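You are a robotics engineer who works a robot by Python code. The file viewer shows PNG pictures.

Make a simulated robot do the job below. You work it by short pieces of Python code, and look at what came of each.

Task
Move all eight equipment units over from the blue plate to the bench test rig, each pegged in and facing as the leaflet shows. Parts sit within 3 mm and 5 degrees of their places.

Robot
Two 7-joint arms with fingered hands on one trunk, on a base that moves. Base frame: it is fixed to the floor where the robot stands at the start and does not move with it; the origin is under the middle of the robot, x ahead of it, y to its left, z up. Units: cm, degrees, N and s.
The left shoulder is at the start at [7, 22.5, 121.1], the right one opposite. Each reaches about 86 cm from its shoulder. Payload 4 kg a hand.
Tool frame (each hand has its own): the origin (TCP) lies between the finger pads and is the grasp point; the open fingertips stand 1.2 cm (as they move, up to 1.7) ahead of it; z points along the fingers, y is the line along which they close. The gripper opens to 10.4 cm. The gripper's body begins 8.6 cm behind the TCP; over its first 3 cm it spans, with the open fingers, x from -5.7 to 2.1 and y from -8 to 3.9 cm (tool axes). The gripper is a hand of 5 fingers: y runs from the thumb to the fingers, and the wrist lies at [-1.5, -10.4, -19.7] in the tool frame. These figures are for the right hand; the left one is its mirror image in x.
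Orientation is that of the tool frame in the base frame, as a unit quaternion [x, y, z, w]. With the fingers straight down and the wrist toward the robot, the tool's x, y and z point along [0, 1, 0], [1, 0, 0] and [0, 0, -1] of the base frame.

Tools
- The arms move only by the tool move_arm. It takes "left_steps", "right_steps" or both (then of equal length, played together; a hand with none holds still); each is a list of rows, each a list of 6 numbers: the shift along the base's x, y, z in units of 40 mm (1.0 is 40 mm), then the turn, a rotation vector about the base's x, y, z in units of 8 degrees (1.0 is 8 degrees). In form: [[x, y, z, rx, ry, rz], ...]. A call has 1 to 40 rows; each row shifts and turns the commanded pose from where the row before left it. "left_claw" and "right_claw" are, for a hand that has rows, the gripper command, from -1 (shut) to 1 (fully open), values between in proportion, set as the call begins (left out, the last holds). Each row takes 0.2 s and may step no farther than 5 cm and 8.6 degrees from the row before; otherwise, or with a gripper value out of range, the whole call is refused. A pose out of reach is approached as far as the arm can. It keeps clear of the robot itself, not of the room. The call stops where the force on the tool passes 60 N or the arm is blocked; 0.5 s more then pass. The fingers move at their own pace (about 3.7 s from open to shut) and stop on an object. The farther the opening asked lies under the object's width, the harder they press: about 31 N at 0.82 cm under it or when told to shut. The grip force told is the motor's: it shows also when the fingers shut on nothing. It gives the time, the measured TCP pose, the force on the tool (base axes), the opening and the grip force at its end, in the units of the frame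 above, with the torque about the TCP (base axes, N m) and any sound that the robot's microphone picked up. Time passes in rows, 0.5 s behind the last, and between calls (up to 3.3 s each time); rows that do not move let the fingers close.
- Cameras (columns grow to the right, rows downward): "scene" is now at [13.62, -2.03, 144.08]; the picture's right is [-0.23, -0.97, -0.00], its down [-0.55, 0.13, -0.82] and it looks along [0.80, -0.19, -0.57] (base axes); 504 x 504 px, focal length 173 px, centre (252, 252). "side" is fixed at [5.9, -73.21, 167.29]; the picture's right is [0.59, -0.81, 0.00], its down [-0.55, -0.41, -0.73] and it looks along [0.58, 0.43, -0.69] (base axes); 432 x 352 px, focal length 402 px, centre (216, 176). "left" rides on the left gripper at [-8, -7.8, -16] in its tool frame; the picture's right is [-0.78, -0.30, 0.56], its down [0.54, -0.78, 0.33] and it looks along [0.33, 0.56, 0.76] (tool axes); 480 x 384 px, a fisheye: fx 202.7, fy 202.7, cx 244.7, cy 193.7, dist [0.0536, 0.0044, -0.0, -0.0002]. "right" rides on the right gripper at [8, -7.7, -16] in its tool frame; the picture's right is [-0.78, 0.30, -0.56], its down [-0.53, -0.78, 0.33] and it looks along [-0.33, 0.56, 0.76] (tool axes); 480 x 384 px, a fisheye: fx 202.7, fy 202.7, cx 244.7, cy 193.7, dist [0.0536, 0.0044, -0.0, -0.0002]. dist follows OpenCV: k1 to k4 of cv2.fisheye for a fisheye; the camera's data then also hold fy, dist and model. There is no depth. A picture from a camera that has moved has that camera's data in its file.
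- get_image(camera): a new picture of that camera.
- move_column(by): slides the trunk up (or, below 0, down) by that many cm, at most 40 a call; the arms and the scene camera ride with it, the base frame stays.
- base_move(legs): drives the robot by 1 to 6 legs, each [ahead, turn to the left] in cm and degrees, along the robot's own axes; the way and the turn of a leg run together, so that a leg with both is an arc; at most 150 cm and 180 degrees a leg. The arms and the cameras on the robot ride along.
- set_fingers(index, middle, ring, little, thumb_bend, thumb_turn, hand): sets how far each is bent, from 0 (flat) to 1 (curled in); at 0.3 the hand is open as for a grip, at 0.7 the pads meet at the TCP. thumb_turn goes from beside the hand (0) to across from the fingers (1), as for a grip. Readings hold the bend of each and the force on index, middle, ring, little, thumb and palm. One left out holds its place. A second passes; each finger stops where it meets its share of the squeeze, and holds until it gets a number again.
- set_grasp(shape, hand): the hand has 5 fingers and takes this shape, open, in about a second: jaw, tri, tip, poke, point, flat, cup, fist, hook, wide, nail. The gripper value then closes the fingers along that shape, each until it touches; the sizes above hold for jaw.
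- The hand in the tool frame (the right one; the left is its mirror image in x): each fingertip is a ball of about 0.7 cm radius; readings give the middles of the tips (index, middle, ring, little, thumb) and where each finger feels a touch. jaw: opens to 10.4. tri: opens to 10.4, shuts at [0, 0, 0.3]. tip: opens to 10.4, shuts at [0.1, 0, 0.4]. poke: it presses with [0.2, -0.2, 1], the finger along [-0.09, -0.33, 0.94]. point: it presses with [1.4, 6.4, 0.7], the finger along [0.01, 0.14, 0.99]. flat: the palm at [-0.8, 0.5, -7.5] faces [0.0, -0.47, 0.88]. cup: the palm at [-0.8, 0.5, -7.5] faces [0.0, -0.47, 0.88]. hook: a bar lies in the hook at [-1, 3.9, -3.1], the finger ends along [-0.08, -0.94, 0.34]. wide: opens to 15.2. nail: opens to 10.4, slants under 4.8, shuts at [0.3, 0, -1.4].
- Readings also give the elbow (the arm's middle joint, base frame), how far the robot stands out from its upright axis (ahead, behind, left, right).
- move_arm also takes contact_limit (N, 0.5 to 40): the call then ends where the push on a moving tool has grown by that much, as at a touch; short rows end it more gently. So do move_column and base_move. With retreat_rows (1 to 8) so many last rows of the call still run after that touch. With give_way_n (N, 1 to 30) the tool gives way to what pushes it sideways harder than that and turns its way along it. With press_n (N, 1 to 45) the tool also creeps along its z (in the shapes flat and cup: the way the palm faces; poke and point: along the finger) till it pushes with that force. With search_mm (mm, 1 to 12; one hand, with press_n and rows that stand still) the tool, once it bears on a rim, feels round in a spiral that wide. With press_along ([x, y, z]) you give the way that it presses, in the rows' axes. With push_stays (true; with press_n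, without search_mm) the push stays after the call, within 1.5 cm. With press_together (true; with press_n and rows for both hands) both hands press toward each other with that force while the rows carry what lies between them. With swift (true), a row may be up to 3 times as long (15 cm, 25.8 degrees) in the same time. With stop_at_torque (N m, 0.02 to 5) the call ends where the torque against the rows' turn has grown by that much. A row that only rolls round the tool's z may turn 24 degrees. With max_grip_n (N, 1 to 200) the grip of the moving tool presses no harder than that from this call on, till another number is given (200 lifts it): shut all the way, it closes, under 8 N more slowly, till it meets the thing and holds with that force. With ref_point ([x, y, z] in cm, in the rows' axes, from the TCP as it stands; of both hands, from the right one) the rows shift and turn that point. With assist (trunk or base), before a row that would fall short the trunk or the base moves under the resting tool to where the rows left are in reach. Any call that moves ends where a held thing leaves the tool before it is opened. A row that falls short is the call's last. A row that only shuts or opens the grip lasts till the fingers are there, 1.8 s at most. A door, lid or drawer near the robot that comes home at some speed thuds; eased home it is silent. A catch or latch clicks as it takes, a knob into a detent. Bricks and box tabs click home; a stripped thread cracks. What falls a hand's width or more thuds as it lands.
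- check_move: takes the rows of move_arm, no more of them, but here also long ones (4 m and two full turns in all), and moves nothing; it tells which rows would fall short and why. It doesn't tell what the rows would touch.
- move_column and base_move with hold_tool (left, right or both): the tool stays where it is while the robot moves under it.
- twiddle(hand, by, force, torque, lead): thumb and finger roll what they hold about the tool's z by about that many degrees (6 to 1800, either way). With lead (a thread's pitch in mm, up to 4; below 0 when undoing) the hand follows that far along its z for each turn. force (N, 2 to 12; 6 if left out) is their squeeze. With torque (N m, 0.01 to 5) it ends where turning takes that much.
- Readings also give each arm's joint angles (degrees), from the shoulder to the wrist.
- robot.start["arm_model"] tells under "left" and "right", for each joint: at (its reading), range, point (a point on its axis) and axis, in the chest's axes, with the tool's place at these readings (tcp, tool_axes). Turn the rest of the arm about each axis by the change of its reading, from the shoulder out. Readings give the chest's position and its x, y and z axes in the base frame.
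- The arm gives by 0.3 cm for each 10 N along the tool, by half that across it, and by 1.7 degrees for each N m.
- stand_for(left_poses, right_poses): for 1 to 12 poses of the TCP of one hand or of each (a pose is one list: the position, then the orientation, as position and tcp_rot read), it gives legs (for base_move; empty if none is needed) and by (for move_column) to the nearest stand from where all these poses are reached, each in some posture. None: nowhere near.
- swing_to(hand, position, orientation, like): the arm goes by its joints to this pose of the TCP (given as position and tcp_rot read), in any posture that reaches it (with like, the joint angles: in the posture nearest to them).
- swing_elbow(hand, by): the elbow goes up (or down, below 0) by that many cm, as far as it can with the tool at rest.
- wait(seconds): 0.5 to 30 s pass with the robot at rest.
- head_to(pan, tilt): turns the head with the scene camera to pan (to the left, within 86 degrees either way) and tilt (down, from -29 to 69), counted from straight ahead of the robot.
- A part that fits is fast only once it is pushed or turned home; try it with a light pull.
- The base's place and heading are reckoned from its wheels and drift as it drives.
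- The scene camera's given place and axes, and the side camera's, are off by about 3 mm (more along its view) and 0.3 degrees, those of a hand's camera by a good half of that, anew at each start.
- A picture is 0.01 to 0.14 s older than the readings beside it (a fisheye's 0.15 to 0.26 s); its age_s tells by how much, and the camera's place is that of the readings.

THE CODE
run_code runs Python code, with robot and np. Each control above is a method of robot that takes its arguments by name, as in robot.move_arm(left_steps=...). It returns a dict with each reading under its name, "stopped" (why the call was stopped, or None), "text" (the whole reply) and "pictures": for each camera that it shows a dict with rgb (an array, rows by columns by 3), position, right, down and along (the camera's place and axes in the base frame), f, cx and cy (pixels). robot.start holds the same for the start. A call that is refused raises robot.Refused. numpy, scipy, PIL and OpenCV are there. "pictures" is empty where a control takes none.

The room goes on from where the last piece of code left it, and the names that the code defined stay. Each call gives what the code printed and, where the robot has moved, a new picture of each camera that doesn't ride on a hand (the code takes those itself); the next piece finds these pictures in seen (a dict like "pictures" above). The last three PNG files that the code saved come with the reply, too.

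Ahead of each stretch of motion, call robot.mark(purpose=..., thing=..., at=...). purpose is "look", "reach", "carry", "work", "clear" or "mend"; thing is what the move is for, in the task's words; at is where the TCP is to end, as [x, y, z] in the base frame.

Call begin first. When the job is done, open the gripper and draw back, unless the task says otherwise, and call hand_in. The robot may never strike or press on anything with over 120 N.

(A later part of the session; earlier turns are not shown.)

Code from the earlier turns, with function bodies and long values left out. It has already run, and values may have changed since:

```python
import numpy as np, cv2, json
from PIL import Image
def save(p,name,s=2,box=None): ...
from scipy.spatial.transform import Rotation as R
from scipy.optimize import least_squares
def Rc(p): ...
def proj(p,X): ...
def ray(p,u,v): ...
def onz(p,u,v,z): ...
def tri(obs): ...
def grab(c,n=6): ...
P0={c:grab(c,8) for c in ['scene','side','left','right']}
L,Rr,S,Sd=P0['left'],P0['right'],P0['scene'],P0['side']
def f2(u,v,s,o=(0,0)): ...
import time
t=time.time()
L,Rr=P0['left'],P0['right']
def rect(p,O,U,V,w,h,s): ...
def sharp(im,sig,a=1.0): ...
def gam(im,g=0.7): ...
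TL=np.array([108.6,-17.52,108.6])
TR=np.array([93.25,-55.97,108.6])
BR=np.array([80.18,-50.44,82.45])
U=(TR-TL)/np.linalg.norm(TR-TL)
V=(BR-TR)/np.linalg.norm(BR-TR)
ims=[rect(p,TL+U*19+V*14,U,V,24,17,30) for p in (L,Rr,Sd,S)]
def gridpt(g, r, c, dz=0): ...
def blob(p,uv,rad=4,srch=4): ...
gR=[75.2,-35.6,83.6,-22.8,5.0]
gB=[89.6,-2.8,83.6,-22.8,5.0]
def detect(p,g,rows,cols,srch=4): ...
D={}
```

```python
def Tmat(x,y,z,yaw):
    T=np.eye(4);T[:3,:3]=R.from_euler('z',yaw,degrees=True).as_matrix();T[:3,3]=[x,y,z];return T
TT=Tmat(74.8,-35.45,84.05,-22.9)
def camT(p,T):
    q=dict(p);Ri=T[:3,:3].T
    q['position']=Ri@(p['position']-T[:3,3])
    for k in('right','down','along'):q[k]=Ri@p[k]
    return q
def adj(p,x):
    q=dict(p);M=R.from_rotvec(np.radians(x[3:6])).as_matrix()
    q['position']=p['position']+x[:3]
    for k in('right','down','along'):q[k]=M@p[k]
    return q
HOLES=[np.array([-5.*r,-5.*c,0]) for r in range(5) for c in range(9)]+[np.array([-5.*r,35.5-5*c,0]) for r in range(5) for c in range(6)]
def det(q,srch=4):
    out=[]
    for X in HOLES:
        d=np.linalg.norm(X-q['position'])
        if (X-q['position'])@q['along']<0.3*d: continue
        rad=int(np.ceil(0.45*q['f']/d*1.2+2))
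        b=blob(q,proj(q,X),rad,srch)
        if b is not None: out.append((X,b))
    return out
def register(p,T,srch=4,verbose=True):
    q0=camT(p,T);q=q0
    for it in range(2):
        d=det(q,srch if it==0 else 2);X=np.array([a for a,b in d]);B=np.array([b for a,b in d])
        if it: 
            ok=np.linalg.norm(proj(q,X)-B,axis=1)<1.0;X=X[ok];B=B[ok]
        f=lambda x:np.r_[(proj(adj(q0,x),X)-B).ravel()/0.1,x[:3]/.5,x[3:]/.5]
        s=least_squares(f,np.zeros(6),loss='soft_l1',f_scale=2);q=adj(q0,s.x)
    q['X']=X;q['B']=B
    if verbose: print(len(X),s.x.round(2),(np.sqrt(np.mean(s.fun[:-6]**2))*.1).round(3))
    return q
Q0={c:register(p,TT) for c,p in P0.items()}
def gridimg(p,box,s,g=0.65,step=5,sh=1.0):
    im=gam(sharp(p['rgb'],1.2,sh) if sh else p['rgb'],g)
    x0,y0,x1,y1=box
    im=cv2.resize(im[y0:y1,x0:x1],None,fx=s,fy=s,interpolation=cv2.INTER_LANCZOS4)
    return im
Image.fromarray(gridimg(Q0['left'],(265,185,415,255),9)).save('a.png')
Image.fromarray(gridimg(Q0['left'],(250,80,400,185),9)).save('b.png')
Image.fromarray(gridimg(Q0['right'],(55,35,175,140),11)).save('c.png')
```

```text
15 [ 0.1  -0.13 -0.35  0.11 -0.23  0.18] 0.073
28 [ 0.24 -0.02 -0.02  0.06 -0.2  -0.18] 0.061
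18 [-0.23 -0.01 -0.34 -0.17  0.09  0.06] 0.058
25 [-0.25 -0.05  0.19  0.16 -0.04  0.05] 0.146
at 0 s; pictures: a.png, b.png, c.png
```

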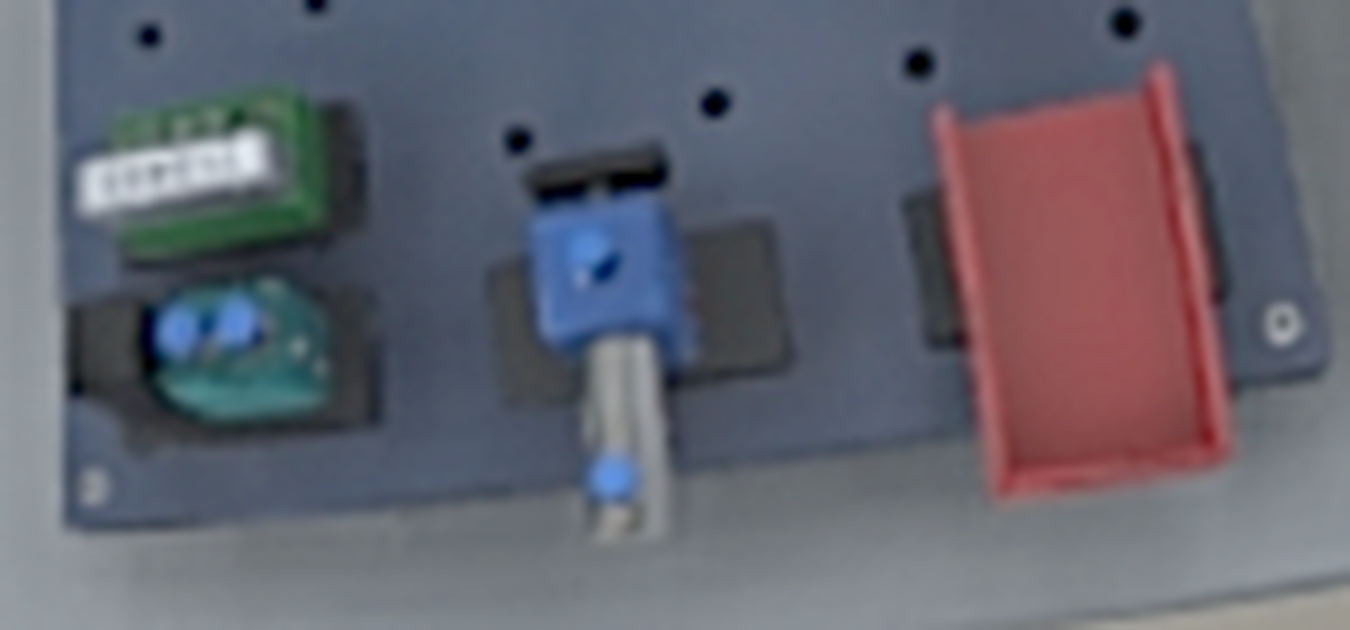

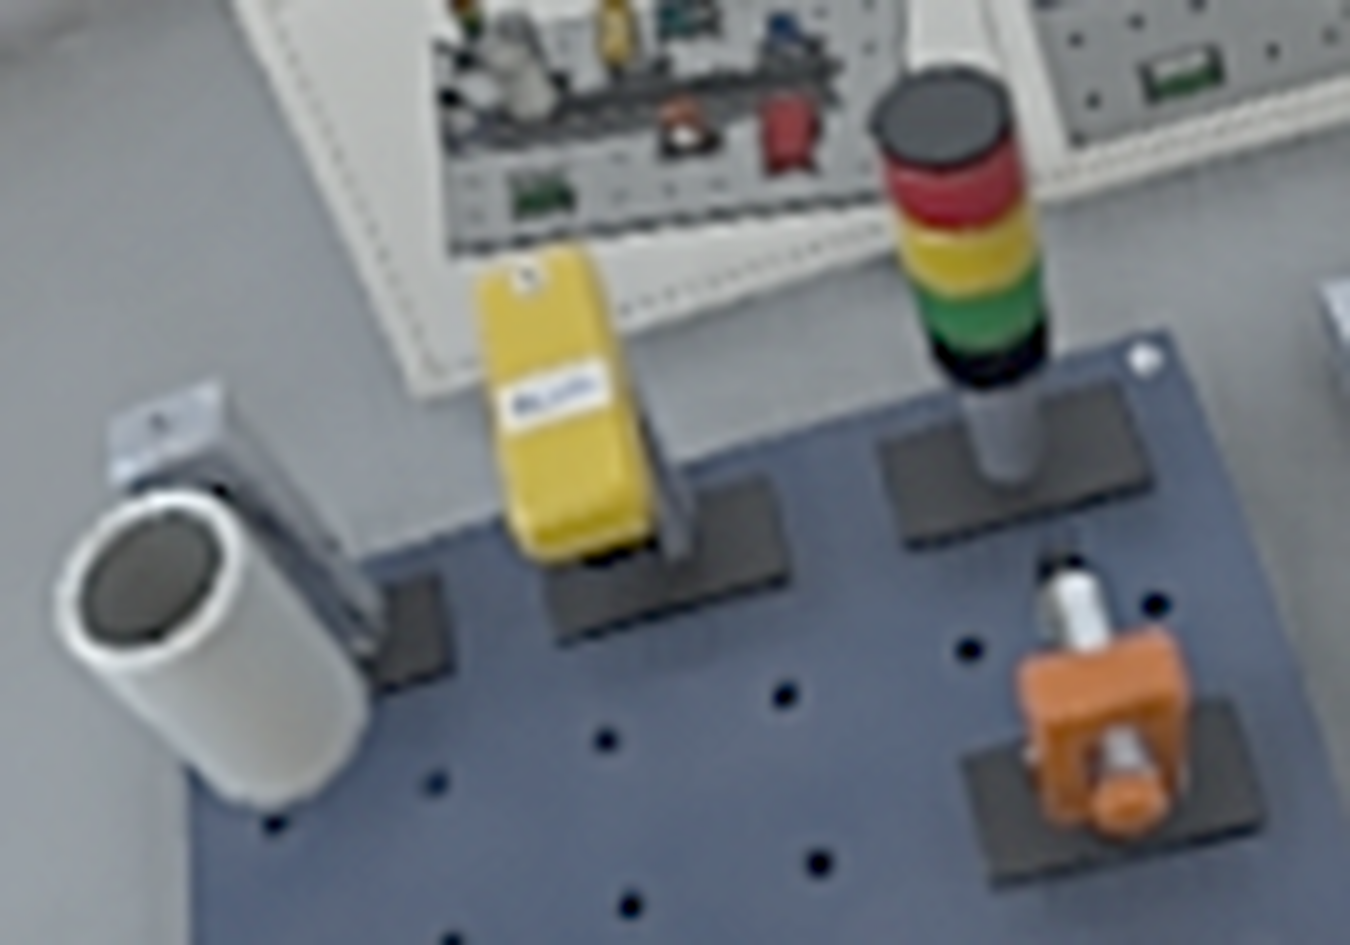

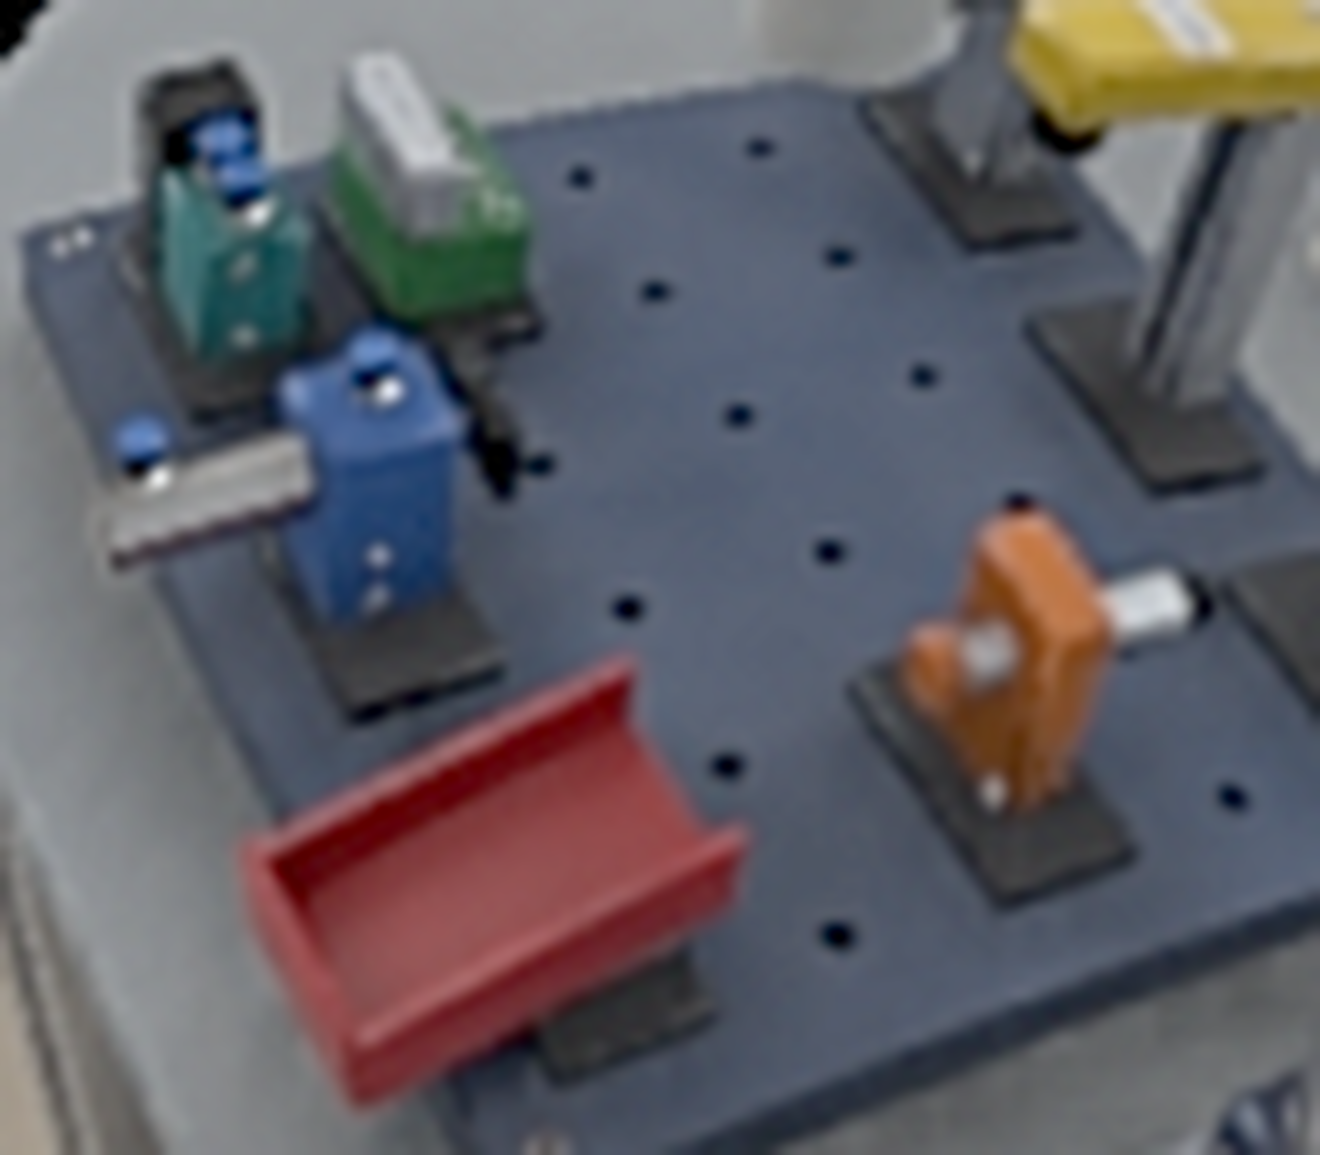

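```python
QL,QR,QS,QD=Q0['left'],Q0['right'],Q0['scene'],Q0['side']
A=lambda u,v:(QL,*f2(u,v,9,(265,185)))
B=lambda u,v:(QL,*f2(u,v,9,(250,80)))
C=lambda u,v:(QR,*f2(u,v,11,(55,35)))
C2=lambda u,v:(QR,*f2(u,v,7,(45,0)))
E=lambda u,v:(QD,*f2(u,v,8,(115,100)))
for n,o in {
'red far-left top':[A(942,108),C(628,662)],'red far-right top':[A(1160,66),C(742,832)],'red near-left':[A(995,490),C(250,850)],'red near-right':[A(1222,455),C(355,1045)],
'blue base FR':[A(772,220),C(503,660)],'blue base NR':[A(788,365),C(352,706)],
'blue fit1':[A(588,250),C(378,342)],'blue fit2':[A(612,478),C(140,432)],'blue top FR':[A(655,195),C(462,425)],'blue top NL':[A(538,335),C(280,378)],
'blue pad R':[A(660,160),C(505,430)],
'teal fit R':[A(235,315),C(238,172)],'teal fit L':[A(178,328),C(222,132)],'teal black top':[A(105,350),C(192,85),E(158,350)],'teal screw':[A(300,347),C(243,265)],
'teal top NR':[A(280,365),C(208,250)],'teal top FR':[A(275,285),C(305,225)],
'green conn L':[A(82,188),C(368,58),E(252,322)],'green conn R':[A(268,158),C(428,168),E(300,385)],'green top FR':[A(300,90),C(528,222),E(367,415)],'green top NR':[A(305,222),C(398,252),E(300,440)],
'orange top FR':[B(1168,630),C(1108,615),E(695,595)],'orange top NL':[B(1022,700),C(982,525),E(617,552)],'orange tip':[B(1130,805),C(922,668)],'orange tail':[B(1060,555),C(1205,598),E(762,572)],
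'orange base NR':[B(1262,815),C(1008,895)],'orange base NL':[B(990,878),C(850,683)],'orange base FR':[B(1230,700),C(1135,845)],
'tower top':[B(943,115),C2(1070,392),E(900,318)],
'yel screw':[B(528,275),C2(910,245),E(770,203)],'yel label':[B(555,397),C2(822,258),E(688,235)],'yel NR top':[B(630,485),C2(752,288),E(630,288)],'yel NL top':[B(512,512),C2(720,243),E(592,252)],
'tube top':[B(148,578),C2(648,95),E(515,102)],'post top':[B(160,425),C2(768,120),E(640,85)],'post FR':[B(220,382),C2(808,135),E(680,92)],
'motor top':[(QL,*f2(873,274,2)),C2(980,895)],
}.items(): print(n,*tri(o))
```

```text
red far-left top [-17.63  15.35   4.25] [[0.0, 0.3], [0.2, -0.1]]
red far-right top [-17.6   10.63   4.28] [[-0.0, -0.0], [-0.0, -0.0]]
red near-left [-25.32  15.46   2.61] [[0.0, -0.3], [-0.3, 0.1]]
red near-right [-25.29  10.66   2.48] [[-0.0, -0.5], [-0.4, 0.1]]
blue base FR [-18.32  19.54   0.69] [[0.0, 0.2], [0.1, -0.1]]
blue base NR [-21.68  19.62   0.72] [[0.0, -0.1], [-0.1, 0.0]]
blue fit1 [-19.96  22.96   6.75] [[-0.0, -0.3], [-0.3, 0.1]]
blue fit2 [-24.59  23.04   6.11] [[0.0, -0.1], [-0.1, 0.0]]
blue top FR [-18.64  21.62   5.33] [[-0.0, -0.1], [-0.1, 0.0]]
blue top NL [-21.3   24.49   5.21] [[0.0, 0.3], [0.2, -0.1]]
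blue pad R [-17.8   21.45   5.08] [[-0.0, -0.2], [-0.2, 0.0]]
teal fit R [-19.96  31.39   5.24] [[0.0, 0.7], [0.6, -0.2]]
teal fit L [-20.02  32.75   5.36] [[0.0, 0.3], [0.2, -0.1]]
teal black top [-20.2   34.57   5.47] [[0.0, -0.4], [0.1, -0.0], [-0.3, 0.1]]
teal screw [-20.29  30.45   3.48] [[0.0, -0.1], [-0.1, 0.0]]
teal top NR [-20.84  30.87   3.79] [[0.0, 0.4], [0.3, -0.1]]
teal top FR [-18.79  30.87   3.82] [[0.0, -0.2], [-0.2, 0.0]]
green conn L [-15.86  35.49   4.6 ] [[0.1, 0.1], [-0.0, 0.2], [0.0, -0.2]]
green conn R [-16.08  30.48   4.92] [[-0.0, 0.0], [0.2, -0.0], [-0.1, 0.0]]
green top FR [-13.64  30.24   2.82] [[0.1, -0.1], [0.2, 0.8], [-0.3, -0.6]]
green top NR [-16.68  30.43   2.58] [[-0.0, -1.4], [0.1, 0.9], [-1.1, -0.3]]
orange top FR [-9.45 11.39  6.21] [[-0.1, 0.5], [0.6, 0.4], [-0.2, -0.4]]
orange top NL [-10.42  14.87   6.  ] [[0.4, 1.5], [0.3, -0.3], [0.6, -0.4]]
orange tip [-12.38  13.03   4.32] [[0.0, 0.4], [0.4, -0.2]]
orange tail [-5.68 12.94  4.24] [[0.2, 0.4], [-0.1, -0.0], [0.3, -0.2]]
orange base NR [-11.56   9.62   0.64] [[0.0, 0.1], [0.1, -0.1]]
orange base NL [-11.59  16.38   0.35] [[0.0, 0.3], [0.3, -0.1]]
orange base FR [-8.51  9.59  0.89] [[-0.0, -0.1], [-0.1, 0.0]]
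tower top [-0.03 13.02 13.47] [[-0.0, -0.1], [-0.1, -0.1], [0.0, 0.1]]
yel screw [ 0.49 22.98 12.12] [[0.1, -0.0], [-0.1, 0.3], [-0.1, -0.3]]
yel label [-2.99 23.03 11.78] [[-0.1, -0.2], [-0.0, -0.1], [-0.1, 0.2]]
yel NR top [-6.11 21.8  11.57] [[0.2, 1.0], [0.7, 0.1], [-0.1, -0.4]]
yel NL top [-6.13 24.36 11.69] [[0.6, 1.4], [0.2, -0.0], [0.4, -0.8]]
tube top [-5.02 33.02 12.52] [[-0.1, -0.0], [0.2, -0.0], [-0.1, 0.1]]
post top [ 0.47 33.09 11.41] [[0.0, 0.4], [0.4, -0.1], [-0.1, -0.0]]
post FR [ 1.17 31.32 11.7 ] [[-0.5, -0.5], [0.4, 0.1], [-0.4, 0.4]]
motor top [-10.04   0.04   7.38] [[-0.0, -0.1], [-0.1, 0.0]]
at 0 s; pictures: none, as the robot has not moved
```

```python
AM=robot.start['arm_model']
def rod(a,t):
    K=np.array([[0,-a[2],a[1]],[a[2],0,-a[0]],[-a[1],a[0],0]]);return np.eye(3)+np.sin(t)*K+(1-np.cos(t))*K@K
AMn={h:{k:np.array(v,float) for k,v in AM[h].items()} for h in('left','right')}
for h in AMn: AMn[h]['axis']/=np.linalg.norm(AMn[h]['axis'],axis=1)[:,None]
def fk(h,q):
    m=AMn[h];M=np.eye(3);t=np.zeros(3);P=[];Ax=[]
    for i in range(7):
        p=m['point'][i];P.append(M@p+t);Ax.append(M@m['axis'][i])
        Ri=rod(m['axis'][i],np.radians(q[i]-m['at'][i]));t=t+M@(p-Ri@p);M=M@Ri
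    return M@m['tcp']+t,M@m['tool_axes'].T,np.array(P),np.array(Ax)
R0=np.array([[0,1,0],[1,0,0],[0,0,-1.]]).T
def Rz(a): return rod([0,0,1],np.radians(a))
def Rt(psi): return Rz(psi)@R0
def ik(h,pos,Rm,q0,iters=80):
    q=np.array(q0,float);lo,hi=AMn[h]['range'].T
    for it in range(iters):
        p,M,P,Ax=fk(h,q)
        e=np.r_[(pos-p)/30,R.from_matrix(Rm@M.T).as_rotvec()]
        J=np.vstack([np.cross(Ax,p-P).T/30,Ax.T]);Ji=J.T@np.linalg.inv(J@J.T+1e-3*np.eye(6))
        g=np.exp(-(q-lo)/15)-np.exp(-(hi-q)/15)
        dq=np.degrees(Ji@e)+((np.eye(7)-np.linalg.pinv(J)@J)@g*15 if it<iters-6 else 0)
        dq*=min(1,12/max(abs(dq).max(),1e-9));q=np.clip(q+dq,lo,hi)
    p,M,P,Ax=fk(h,q);err=np.linalg.norm(pos-p)+30*np.linalg.norm(R.from_matrix(Rm@M.T).as_rotvec())
    return q,err,min((q-lo).min(),(hi-q).min()),P[3]
print('robot in table frame',np.linalg.inv(TT)@[0,0,121.16,1])
for h,pt in [('right',(-20,33,4)),('right',(0,-22.5,4)),('left',(-20,33,4)),('left',(0,-22.5,4))]:
  for ch in [(-66,3,37),(-66,3,50)]:
    print(h,pt,ch)
    for sg in(1,-1):
        q=[40,40,0,80,40,-70,30]
        for psi in range(0,sg*211,sg*30):
            q,e,m,el=ik(h,np.array(pt)-ch,Rt(psi),q,40)
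            if psi%90==0:print('   ',psi,q.round(0),round(e,1),round(m),(el+ch).round(0))
```

```text
robot in table frame [-82.69911237   3.54955116  37.11         1.        ]
right (-20, 33, 4) (-66, 3, 37)
    0 [ 62. -23. -87.  54.  24. -88.  86.] 17.3 0 [-33.  -5.  23.]
    90 [ 70. -21. -87.  49.  84. -51. -26.] 0.0 2 [-31.  -6.  27.]
    180 [  75.  -20.  -86.   16.  105.  -99. -121.] 33.6 3 [-30.  -6.  29.]
    0 [ 62. -23. -87.  54.  24. -88.  86.] 17.3 0 [-33.  -5.  23.]
    -90 [  72.  -23.  -88.    2.   49. -102.  135.] 50.8 0 [-31.  -5.  28.]
    -180 [  80.  -23.  -64.    2.   75. -102.  172.] 46.9 0 [-30.  -5.  33.]
right (-20, 33, 4) (-66, 3, 50)
    0 [ 45. -23. -84.  36.   5. -72.  84.] 24.8 0 [-38.  -5.  29.]
    90 [ 56. -23. -85.  24.  85. -43. -49.] 12.7 0 [-34.  -5.  33.]
    180 [  61.  -23.  -84.    2.   89.  -91. -130.] 40.9 0 [-33.  -5.  36.]
    0 [ 45. -23. -84.  36.   5. -72.  84.] 24.8 0 [-38.  -5.  29.]
    -90 [  55.  -23.  -72.    2.   24. -107.  155.] 61.6 0 [-34.  -5.  33.]
    -180 [ 60. -23. -42.   2.  43. -96. 172.] 44.0 0 [-32.  -5.  37.]
right (0, -22.5, 4) (-66, 3, 37)
    0 [ 43.  32. -35.  83.  31. -72.  26.] 0.0 43 [-38. -36.  17.]
    90 [ 71.  22. -57.  24.  97. -86. -95.] 0.0 22 [-29. -30.  28.]
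    180 [  81.    3.  -81.    2.   80. -114. -172.] 10.9 0 [-26. -19.  32.]
    0 [ 43.  32. -35.  83.  31. -72.  26.] 0.0 43 [-38. -36.  17.]
    -90 [  70.   16.  -72.   51.   36. -106.  119.] 0.0 9 [-29. -27.  26.]
    -180 [  80.    2.  -62.    3.   58. -112.  168.] 11.0 1 [-26. -19.  32.]
right (0, -22.5, 4) (-66, 3, 50)
    0 [ 35.  24. -33.  68.  24. -54.  22.] 0.0 47 [-40. -32.  26.]
    90 [  62.   16.  -46.   14.   86.  -78. -107.] 3.7 12 [-30. -27.  36.]
    180 [  68.    8.  -69.   14.   68. -105. -167.] 14.3 5 [-28. -22.  38.]
    0 [ 35.  24. -33.  68.  24. -54.  22.] 0.0 47 [-40. -32.  26.]
    -90 [ 58.  -0. -41.  21.  -1. -86. 111.] 0.0 19 [-30. -18.  34.]
    -180 [  69.    1.  -20.    2.   14. -104.  171.] 13.6 0 [-28. -20.  40.]
left (-20, 33, 4) (-66, 3, 37)
    0 [  5.  53. -15. 126.  33. -75.  38.] 0.0 18 [-55.  52.  17.]
    90 [  89.   46. -113.  110.   66. -102.  158.] 0.0 13 [-35.  48.  36.]
    180 [ 115.   25. -147.   85.  147.  -75.  172.] 30.4 0 [-31.  38.  48.]
    0 [  5.  53. -15. 126.  33. -75.  38.] 0.0 18 [-55.  52.  17.]
    -90 [ 37.  62. -42.  95. 102. -76. -71.] 0.0 39 [-48.  54.  24.]
    -180 [  88.   44. -111.   80.  113.  -99. -146.] 0.0 16 [-34.  47.  35.]
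left (-20, 33, 4) (-66, 3, 50)
    0 [ -5.  40. -15. 110.  20. -59.  29.] 0.0 34 [-59.  46.  24.]
    90 [   9.   -4.   -1.   96.  -42. -102.   81.] 0.0 13 [-52.  23.  18.]
    180 [  59.  -23.   84.   64.  -91. -100.  140.] 2.8 0 [-32.  14.  34.]
    0 [ -5.  40. -15. 110.  20. -59.  29.] 0.0 34 [-59.  46.  24.]
    -90 [ 30.  53. -47.  80.  98. -68. -84.] 0.0 47 [-47.  51.  32.]
    -180 [  68.   37. -102.   64.  102.  -93. -153.] 0.0 19 [-34.  44.  39.]
left (0, -22.5, 4) (-66, 3, 37)
    0 [ 72. -23. -56.   7.  12. -59.  59.] 34.1 0 [-30.  11.  29.]
    90 [  75.  -23.  -63.    7.   24. -103.  139.] 42.2 0 [-30.  11.  30.]
    180 [  77.  -23.  -37.    7.   42. -101.  170.] 42.0 0 [-30.  12.  32.]
    0 [ 72. -23. -56.   7.  12. -59.  59.] 34.1 0 [-30.  11.  29.]
    -90 [ 73. -23. -53.   4.  76. -58. -66.] 18.0 0 [-30.  11.  30.]
    -180 [  77.  -23.  -61.    4.   75.  -97. -131.] 35.1 0 [-30.  11.  31.]
left (0, -22.5, 4) (-66, 3, 50)
    0 [ 55. -21. -52.  17.  -7. -54.  65.] 29.0 2 [-33.  12.  34.]
    90 [  57.  -20.  -48.   17.   -4. -102.  136.] 41.7 3 [-33.  13.  35.]
    180 [  60.  -22.  -19.   17.   13. -108.  172.] 45.1 0 [-32.  13.  36.]
    0 [ 55. -21. -52.  17.  -7. -54.  65.] 29.0 2 [-33.  12.  34.]
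    -90 [ 57. -19. -55.  17.  66. -50. -64.] 18.8 4 [-33.  13.  34.]
    -180 [  63.  -18.  -64.   17.   68.  -89. -129.] 35.6 5 [-31.  14.  37.]
at 0 s; pictures: none, as the robot has not moved
```

```python
print('table edge',onz(QS,*f2(400,640,5,(185,195)),-2),onz(QS,*f2(20,580,5,(185,195)),-2),onz(QL,*f2(600,525,2),-2))
print('base front',tri([(QS,252,455),(QR,*f2(125,535,2))]),onz(QS,252,455,-84+25),onz(QS,252,455,-84+35))
print('legs',onz(QS,202,374,-84),onz(QS,367,410,-84))
poses={'g90':((-15,33,3),90),'g0':((-15,33,3),0),'g180':((-15,33,3),180),'G-90':((-20,-7.5,3),-90),'G180':((-20,-7.5,3),180),'G0':((-20,-7.5,3),0),
't180':((-20,33,3),180),'T0':((0,-22.5,3),0),'T-90':((0,-22.5,3),-90),'B-90':((-5,-32.5,4),-90),'O-90':((-15,-22.5,5),-90),'r90':((-20,13,3),90),'R90':((-15,-32.5,3),90),'u90':((0,33,11),90),'Y90':((-5,-17.5,13),90),'hi-90':((-10,-25,14),-90)}
def seed(psi): return {90:[60,30,-55,70,95,-75,-70],0:[40,30,-35,85,30,-70,35],180:[85,30,-100,70,105,-100,-145],-90:[60,10,-60,70,10,-100,115]}[psi]
def evalstand(x,y,hd,z):
    out=[]
    for n,(pt,psi) in poses.items():
        q,e,m,el=ik('right',Rz(-hd)@(np.array(pt)-[x,y,z]),Rt(psi-hd),seed(psi),35)
        out.append(f"{n}:{round(m) if e<.1 else 'X'}")
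    print((x,y,hd,z),' '.join(out))
for st in [(-62,12,23),(-57,14,23),(-57,22,23),(-60,22,10),(-56,22,0),(-56,28,0)]:
    for z in(37,44,50): evalstand(*st,z)
```

```text
table edge [-28.38884465   9.08710154  -2.        ] [-28.32064444  41.40540806  -2.        ] [-28.09778784  32.27063547  -2.        ]
base front (array([-55.98,   7.28, -79.89]), [[4.0, 4.4], [-1.0, -5.0]]) [-57.04395536   9.1551774  -59.        ] [-58.07372446   8.9611975  -49.        ]
legs [-23.05018188  51.96278568 -84.        ] [-23.7586155  -58.51563666 -84.        ]
(-62, 12, 23, 37) g90:49 g0:7 g180:23 G-90:X G180:26 G0:X t180:28 T0:39 T-90:12 B-90:25 O-90:15 r90:18 R90:17 u90:44 Y90:34 hi-90:21
(-62, 12, 23, 44) g90:48 g0:17 g180:20 G-90:X G180:33 G0:7 t180:26 T0:41 T-90:17 B-90:29 O-90:17 r90:26 R90:5 u90:42 Y90:34 hi-90:14
(-62, 12, 23, 50) g90:45 g0:26 g180:X G-90:X G180:38 G0:17 t180:21 T0:53 T-90:22 B-90:33 O-90:19 r90:34 R90:8 u90:39 Y90:37 hi-90:17
(-57, 14, 23, 37) g90:37 g0:3 g180:29 G-90:X G180:24 G0:X t180:34 T0:34 T-90:13 B-90:35 O-90:11 r90:9 R90:21 u90:50 Y90:27 hi-90:17
(-57, 14, 23, 44) g90:44 g0:13 g180:30 G-90:X G180:31 G0:2 t180:32 T0:29 T-90:18 B-90:34 O-90:10 r90:17 R90:10 u90:49 Y90:25 hi-90:20
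(-57, 14, 23, 50) g90:49 g0:22 g180:26 G-90:X G180:39 G0:13 t180:29 T0:30 T-90:23 B-90:35 O-90:14 r90:26 R90:X u90:47 Y90:23 hi-90:20
(-57, 22, 23, 37) g90:27 g0:3 g180:32 G-90:1 G180:25 G0:X t180:36 T0:35 T-90:25 B-90:41 O-90:17 r90:7 R90:19 u90:49 Y90:24 hi-90:24
(-57, 22, 23, 44) g90:34 g0:14 g180:34 G-90:5 G180:33 G0:7 t180:39 T0:31 T-90:29 B-90:40 O-90:14 r90:16 R90:X u90:55 Y90:20 hi-90:27
(-57, 22, 23, 50) g90:42 g0:23 g180:36 G-90:8 G180:31 G0:3 t180:40 T0:18 T-90:33 B-90:41 O-90:12 r90:25 R90:16 u90:59 Y90:15 hi-90:26
(-60, 22, 10, 37) g90:44 g0:8 g180:23 G-90:1 G180:20 G0:4 t180:28 T0:55 T-90:16 B-90:23 O-90:14 r90:21 R90:28 u90:40 Y90:26 hi-90:6
(-60, 22, 10, 44) g90:47 g0:19 g180:22 G-90:3 G180:27 G0:13 t180:27 T0:62 T-90:22 B-90:30 O-90:19 r90:28 R90:29 u90:39 Y90:31 hi-90:13
(-60, 22, 10, 50) g90:45 g0:28 g180:16 G-90:5 G180:29 G0:22 t180:23 T0:70 T-90:28 B-90:36 O-90:24 r90:37 R90:27 u90:36 Y90:35 hi-90:19
(-56, 22, 0, 37) g90:38 g0:8 g180:13 G-90:2 G180:21 G0:2 t180:17 T0:52 T-90:14 B-90:19 O-90:9 r90:20 R90:25 u90:29 Y90:26 hi-90:6
(-56, 22, 0, 44) g90:37 g0:19 g180:10 G-90:2 G180:26 G0:12 t180:15 T0:59 T-90:19 B-90:26 O-90:14 r90:28 R90:28 u90:28 Y90:31 hi-90:10
(-56, 22, 0, 50) g90:35 g0:22 g180:4 G-90:2 G180:30 G0:21 t180:12 T0:68 T-90:26 B-90:32 O-90:19 r90:36 R90:29 u90:25 Y90:34 hi-90:14
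(-56, 28, 0, 37) g90:38 g0:8 g180:24 G-90:3 G180:18 G0:8 t180:27 T0:61 T-90:18 B-90:26 O-90:15 r90:20 R90:16 u90:38 Y90:21 hi-90:9
(-56, 28, 0, 44) g90:45 g0:20 g180:21 G-90:5 G180:24 G0:16 t180:25 T0:68 T-90:25 B-90:33 O-90:21 r90:28 R90:17 u90:37 Y90:25 hi-90:15
(-56, 28, 0, 50) g90:44 g0:29 g180:18 G-90:9 G180:23 G0:25 t180:23 T0:65 T-90:32 B-90:40 O-90:26 r90:36 R90:X u90:34 Y90:28 hi-90:21
at 0 s; pictures: none, as the robot has not moved
```

```python
SRC={'red':(-20,13),'teal':(-20,33),'green':(-15,33),'blue':(-20,23),'orange':(-10,13),'yellow':(0,23),'tube':(0,33),'tower':(0,13)}
DST={'red':(-15,-32.5),'teal':(0,-22.5),'green':(-20,-7.5),'blue':(-5,-32.5),'orange':(-15,-22.5),'yellow':(-5,-17.5),'tube':(-5,-7.5),'tower':(0,-2.5)}
PS={'red':(90,90,3.5),'teal':(90,-90,3.5),'green':(0,180,2.5),'blue':(90,-90,4.5),'orange':(90,-90,5),'yellow':(90,90,11.5),'tube':(90,90,10),'tower':(90,90,10)}
st0=robot.start
def emul(st,names):
    x,y,hd,z=st;ch=np.array(st0['chest position'])
    p=np.array(st0['right_position']);ps=0;rows=[];lab=[]
    for n in names:
        a,b,h=PS[n];s=np.array([*SRC[n],h]);d=np.array([*DST[n],h]);up=np.array([0,0,9])
        for l,pt,psi in [('a',s+up,a),('g',s,a),('l',s+up,a),('m',(s+d)/2+up,(a+b)/2),('o',d+up,b),('p',d,b),('u',d+up,b),('b',(s+d)/2+up,(b+90)/2)]:
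            q=Rz(-hd)@(pt-[x,y,z])+ch;rows.append([*((q-p)/4),0,0,(psi-hd-ps)/8]);p=q;ps=psi-hd;lab.append(n+l)
    r=robot.check_move(right_steps=[[float(v) for v in r] for r in rows]);return r
for st in [(-61.5,12.5,22.9,48),(-61,19,14,48)]:
    for n in PS:
        r=emul(st,[n]);print(st,n,r['text'][:400])
print(r.keys())
```

```text
(-61.5, 12.5, 22.9, 48) red every row is in reach
right fingertips at the last pose, as now bent (base frame): [[33.7, -32.1, 85.3], [35.3, -32.7, 85.2], [36.9, -33.3, 85.6], [38.2, -34.1, 87.5], [29.7, -43.1, 85.4]]
(-61.5, 12.5, 22.9, 48) teal every row is in reach
right fingertips at the last pose, as now bent (base frame): [[50.3, -28.5, 85.3], [49.8, -30.1, 85.2], [49.1, -31.7, 85.6], [48.3, -33.0, 87.5], [39.3, -24.5, 85.4]]
(-61.5, 12.5, 22.9, 48) green every row is in reach
right fingertips at the last pose, as now bent (base frame): [[38.0, -11.8, 84.3], [39.6, -11.1, 84.2], [41.1, -10.4, 84.6], [42.6, -10.1, 86.5], [43.0, -22.4, 84.4]]
(-61.5, 12.5, 22.9, 48) blue every row is in reach
right fingertips at the last pose, as now bent (base frame): [[44.1, -36.7, 86.3], [43.6, -38.3, 86.2], [42.9, -39.9, 86.6], [42.1, -41.2, 88.5], [33.1, -32.7, 86.4]]
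(-61.5, 12.5, 22.9, 48) orange every row is in reach
right fingertips at the last pose, as now bent (base frame): [[44.2, -36.7, 86.8], [43.6, -38.3, 86.7], [42.9, -39.9, 87.1], [42.2, -41.2, 89.0], [33.1, -32.7, 86.9]]
(-61.5, 12.5, 22.9, 48) yellow every row is in reach
right fingertips at the last pose, as now bent (base frame): [[52.4, -26.4, 93.3], [54.0, -27.0, 93.2], [55.6, -27.7, 93.6], [56.9, -28.4, 95.5], [48.4, -37.4, 93.4]]
(-61.5, 12.5, 22.9, 48) tube every row is in reach
right fingertips at the last pose, as now bent (base frame): [[56.3, -17.2, 91.8], [57.9, -17.8, 91.7], [59.5, -18.5, 92.1], [60.8, -19.2, 94.0], [52.3, -28.2, 91.9]]
(-61.5, 12.5, 22.9, 48) tower every row is in reach
right fingertips at the last pose, as now bent (base frame): [[55.7, -25.1, 91.8], [57.3, -25.7, 91.7], [58.8, -26.3, 92.1], [60.2, -27.1, 94.0], [51.7, -36.1, 91.9]]
(-61, 19, 14, 48) red every row is in reach
right fingertips at the last pose, as now bent (base frame): [[36.2, -32.7, 85.3], [37.9, -33.0, 85.2], [39.5, -33.4, 85.6], [40.9, -34.0, 87.5], [34.0, -44.2, 85.4]]
(-61, 19, 14, 48) teal every row is in reach
right fingertips at the last pose, as now bent (base frame): [[52.1, -26.6, 85.3], [51.8, -28.2, 85.2], [51.4, -29.9, 85.6], [50.8, -31.3, 87.5], [40.6, -24.3, 85.4]]
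(-61, 19, 14, 48) green every row is in reach
right fingertips at the last pose, as now bent (base frame): [[37.3, -12.0, 84.3], [38.7, -11.0, 84.2], [40.2, -10.2, 84.6], [41.6, -9.5, 86.5], [43.9, -21.7, 84.4]]
(-61, 19, 14, 48) blue every row is in reach
right fingertips at the last pose, as now bent (base frame): [[47.2, -35.7, 86.3], [46.9, -37.3, 86.2], [46.5, -39.0, 86.6], [46.0, -40.4, 88.5], [35.7, -33.4, 86.4]]
(-61, 19, 14, 48) orange every row is in reach
right fingertips at the last pose, as now bent (base frame): [[47.2, -35.7, 86.8], [46.9, -37.3, 86.7], [46.5, -39.0, 87.1], [46.0, -40.4, 89.0], [35.7, -33.4, 86.9]]
(-61, 19, 14, 48) yellow every row is in reach
right fingertips at the last pose, as now bent (base frame): [[53.8, -24.2, 93.3], [55.5, -24.5, 93.2], [57.1, -24.9, 93.6], [58.5, -25.5, 95.5], [51.6, -35.7, 93.4]]
(-61, 19, 14, 48) tube every row is in reach
right fingertips at the last pose, as now bent (base frame): [[56.2, -14.5, 91.8], [57.9, -14.8, 91.7], [59.5, -15.2, 92.1], [60.9, -15.8, 94.0], [54.0, -26.0, 91.9]]
(-61, 19, 14, 48) tower every row is in reach
right fingertips at the last pose, as now bent (base frame): [[56.8, -22.4, 91.8], [58.5, -22.7, 91.7], [60.2, -23.1, 92.1], [61.6, -23.7, 94.0], [54.6, -33.9, 91.9]]
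dict_keys(['stopped', 'text', 'every row is in reach', 'right fingertips at the last pose, as now bent (base frame)', 'pictures'])
at 0 s; pictures: scene, side
```

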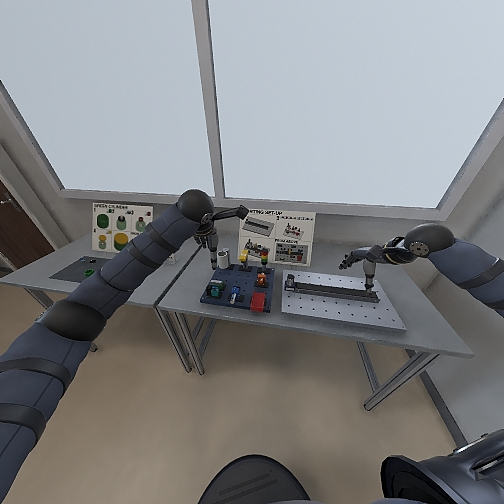

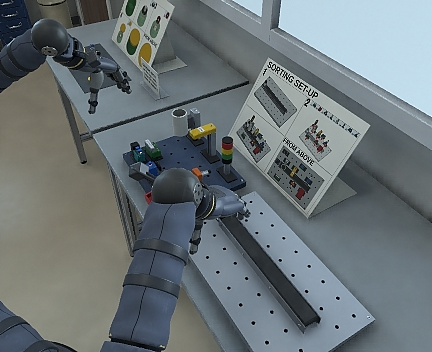

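```python
robot.mark(purpose='reach',thing='equipment units on the blue plate',at=[69.3,-43.3,106.1])
r=robot.base_move(legs=[[23,0]]);print(r['text']);ST=r
P1={c:grab(c,20 if c in('left','right') else 4) for c in ['scene','side','left','right']}
S1=r
Q1={c:register(p,TT) for c,p in P1.items()}
ims=[rect(P1[c],TL+U*19+V*14,U,V,24,17,30) for c in ('left','right')]
ims2=[rect(P1[c],TL+U*-1+V*13,U,V,24,17,30) for c in ('left','right')]
Image.fromarray(np.vstack([np.hstack([gam(sharp(i,6,1.2)) for i in ims]),np.hstack([gam(sharp(i,6,1.2)) for i in ims2])])).save('a.png')
save(gam(sharp(P1['right']['rgb'],1.2)),'b.png',3);save(gam(sharp(P1['left']['rgb'],1.2)),'c.png',3)
```

```text
clock: 1.9
left_position: [83.79, -0.24, 111.93]
left_tcp_rot: [0.708, 0.706, 0.001, 0.0]
left_wrist_force: [0.1, -0.1, 0.3]
left_moment: [0.02, 0.02, -0.01]
left_gripper_width: 10.33
left_grip_force: 0.1
left_shape: jaw
left_bend: [0.3, 0.3, 0.3, 0.3, 0.3, 0.97]
left_finger forces: [0.0, 0.1, 0.0, 0.0, 0.0, 0.0]
left_fingertips: [[-0.63, 5.84, 0.34], [1.13, 5.91, 0.43], [2.72, 5.98, 0.07], [4.3, 5.75, -1.89], [0.0, -5.88, 0.23]]
left_joint angles: [78.5, 8.4, -54.7, 86.1, 38.6, -104.0, 55.1]
left_elbow: [62.36, 25.65, 115.94]
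right_position: [69.07, -43.48, 106.14]
right_tcp_rot: [0.707, 0.707, 0.0, 0.0]
right_wrist_force: [-0.3, 0.2, 1.0]
right_moment: [0.03, 0.01, -0.01]
right_gripper_width: 10.38
right_grip_force: 0.1
right_shape: jaw
right_bend: [0.3, 0.3, 0.3, 0.3, 0.3, 0.97]
right_finger forces: [0.0, 0.0, 0.0, 0.0, 0.1, 0.1]
right_fingertips: [[0.59, 5.86, 0.3], [-1.1, 5.87, 0.44], [-2.81, 5.95, 0.0], [-4.34, 5.79, -1.88], [0.0, -5.9, 0.26]]
right_joint angles: [-6.4, 80.1, 22.4, 117.3, 73.3, -74.6, 24.0]
right_elbow: [31.35, -55.49, 115.84]
trunk travel left (down, up): [-70.6, 23.4]
robot x, y, heading: [23.06, 0.15, -0.2]
stands out: [68.4, 27.0, 33.1, 62.1]
chest position: [22.71, -0.21, 121.22]
chest axes: [[1.0, -0.001, 0.002], [0.001, 1.0, 0.0001], [-0.002, -0.0001, 1.0]]
head pan, tilt: [-13.1, 34.6]
26 [ 0.08  0.09 -0.26  0.06 -0.11  0.23] 0.086
22 [ 0.15 -0.03 -0.1   0.08 -0.26 -0.19] 0.058
10 [-0.27  0.2  -0.71 -0.2   0.11  0.22] 0.037
40 [-0.23  0.31 -0.07  0.06 -0.07  0.16] 0.079
at 2 s; pictures: scene, side, a.png, b.png, c.png
```

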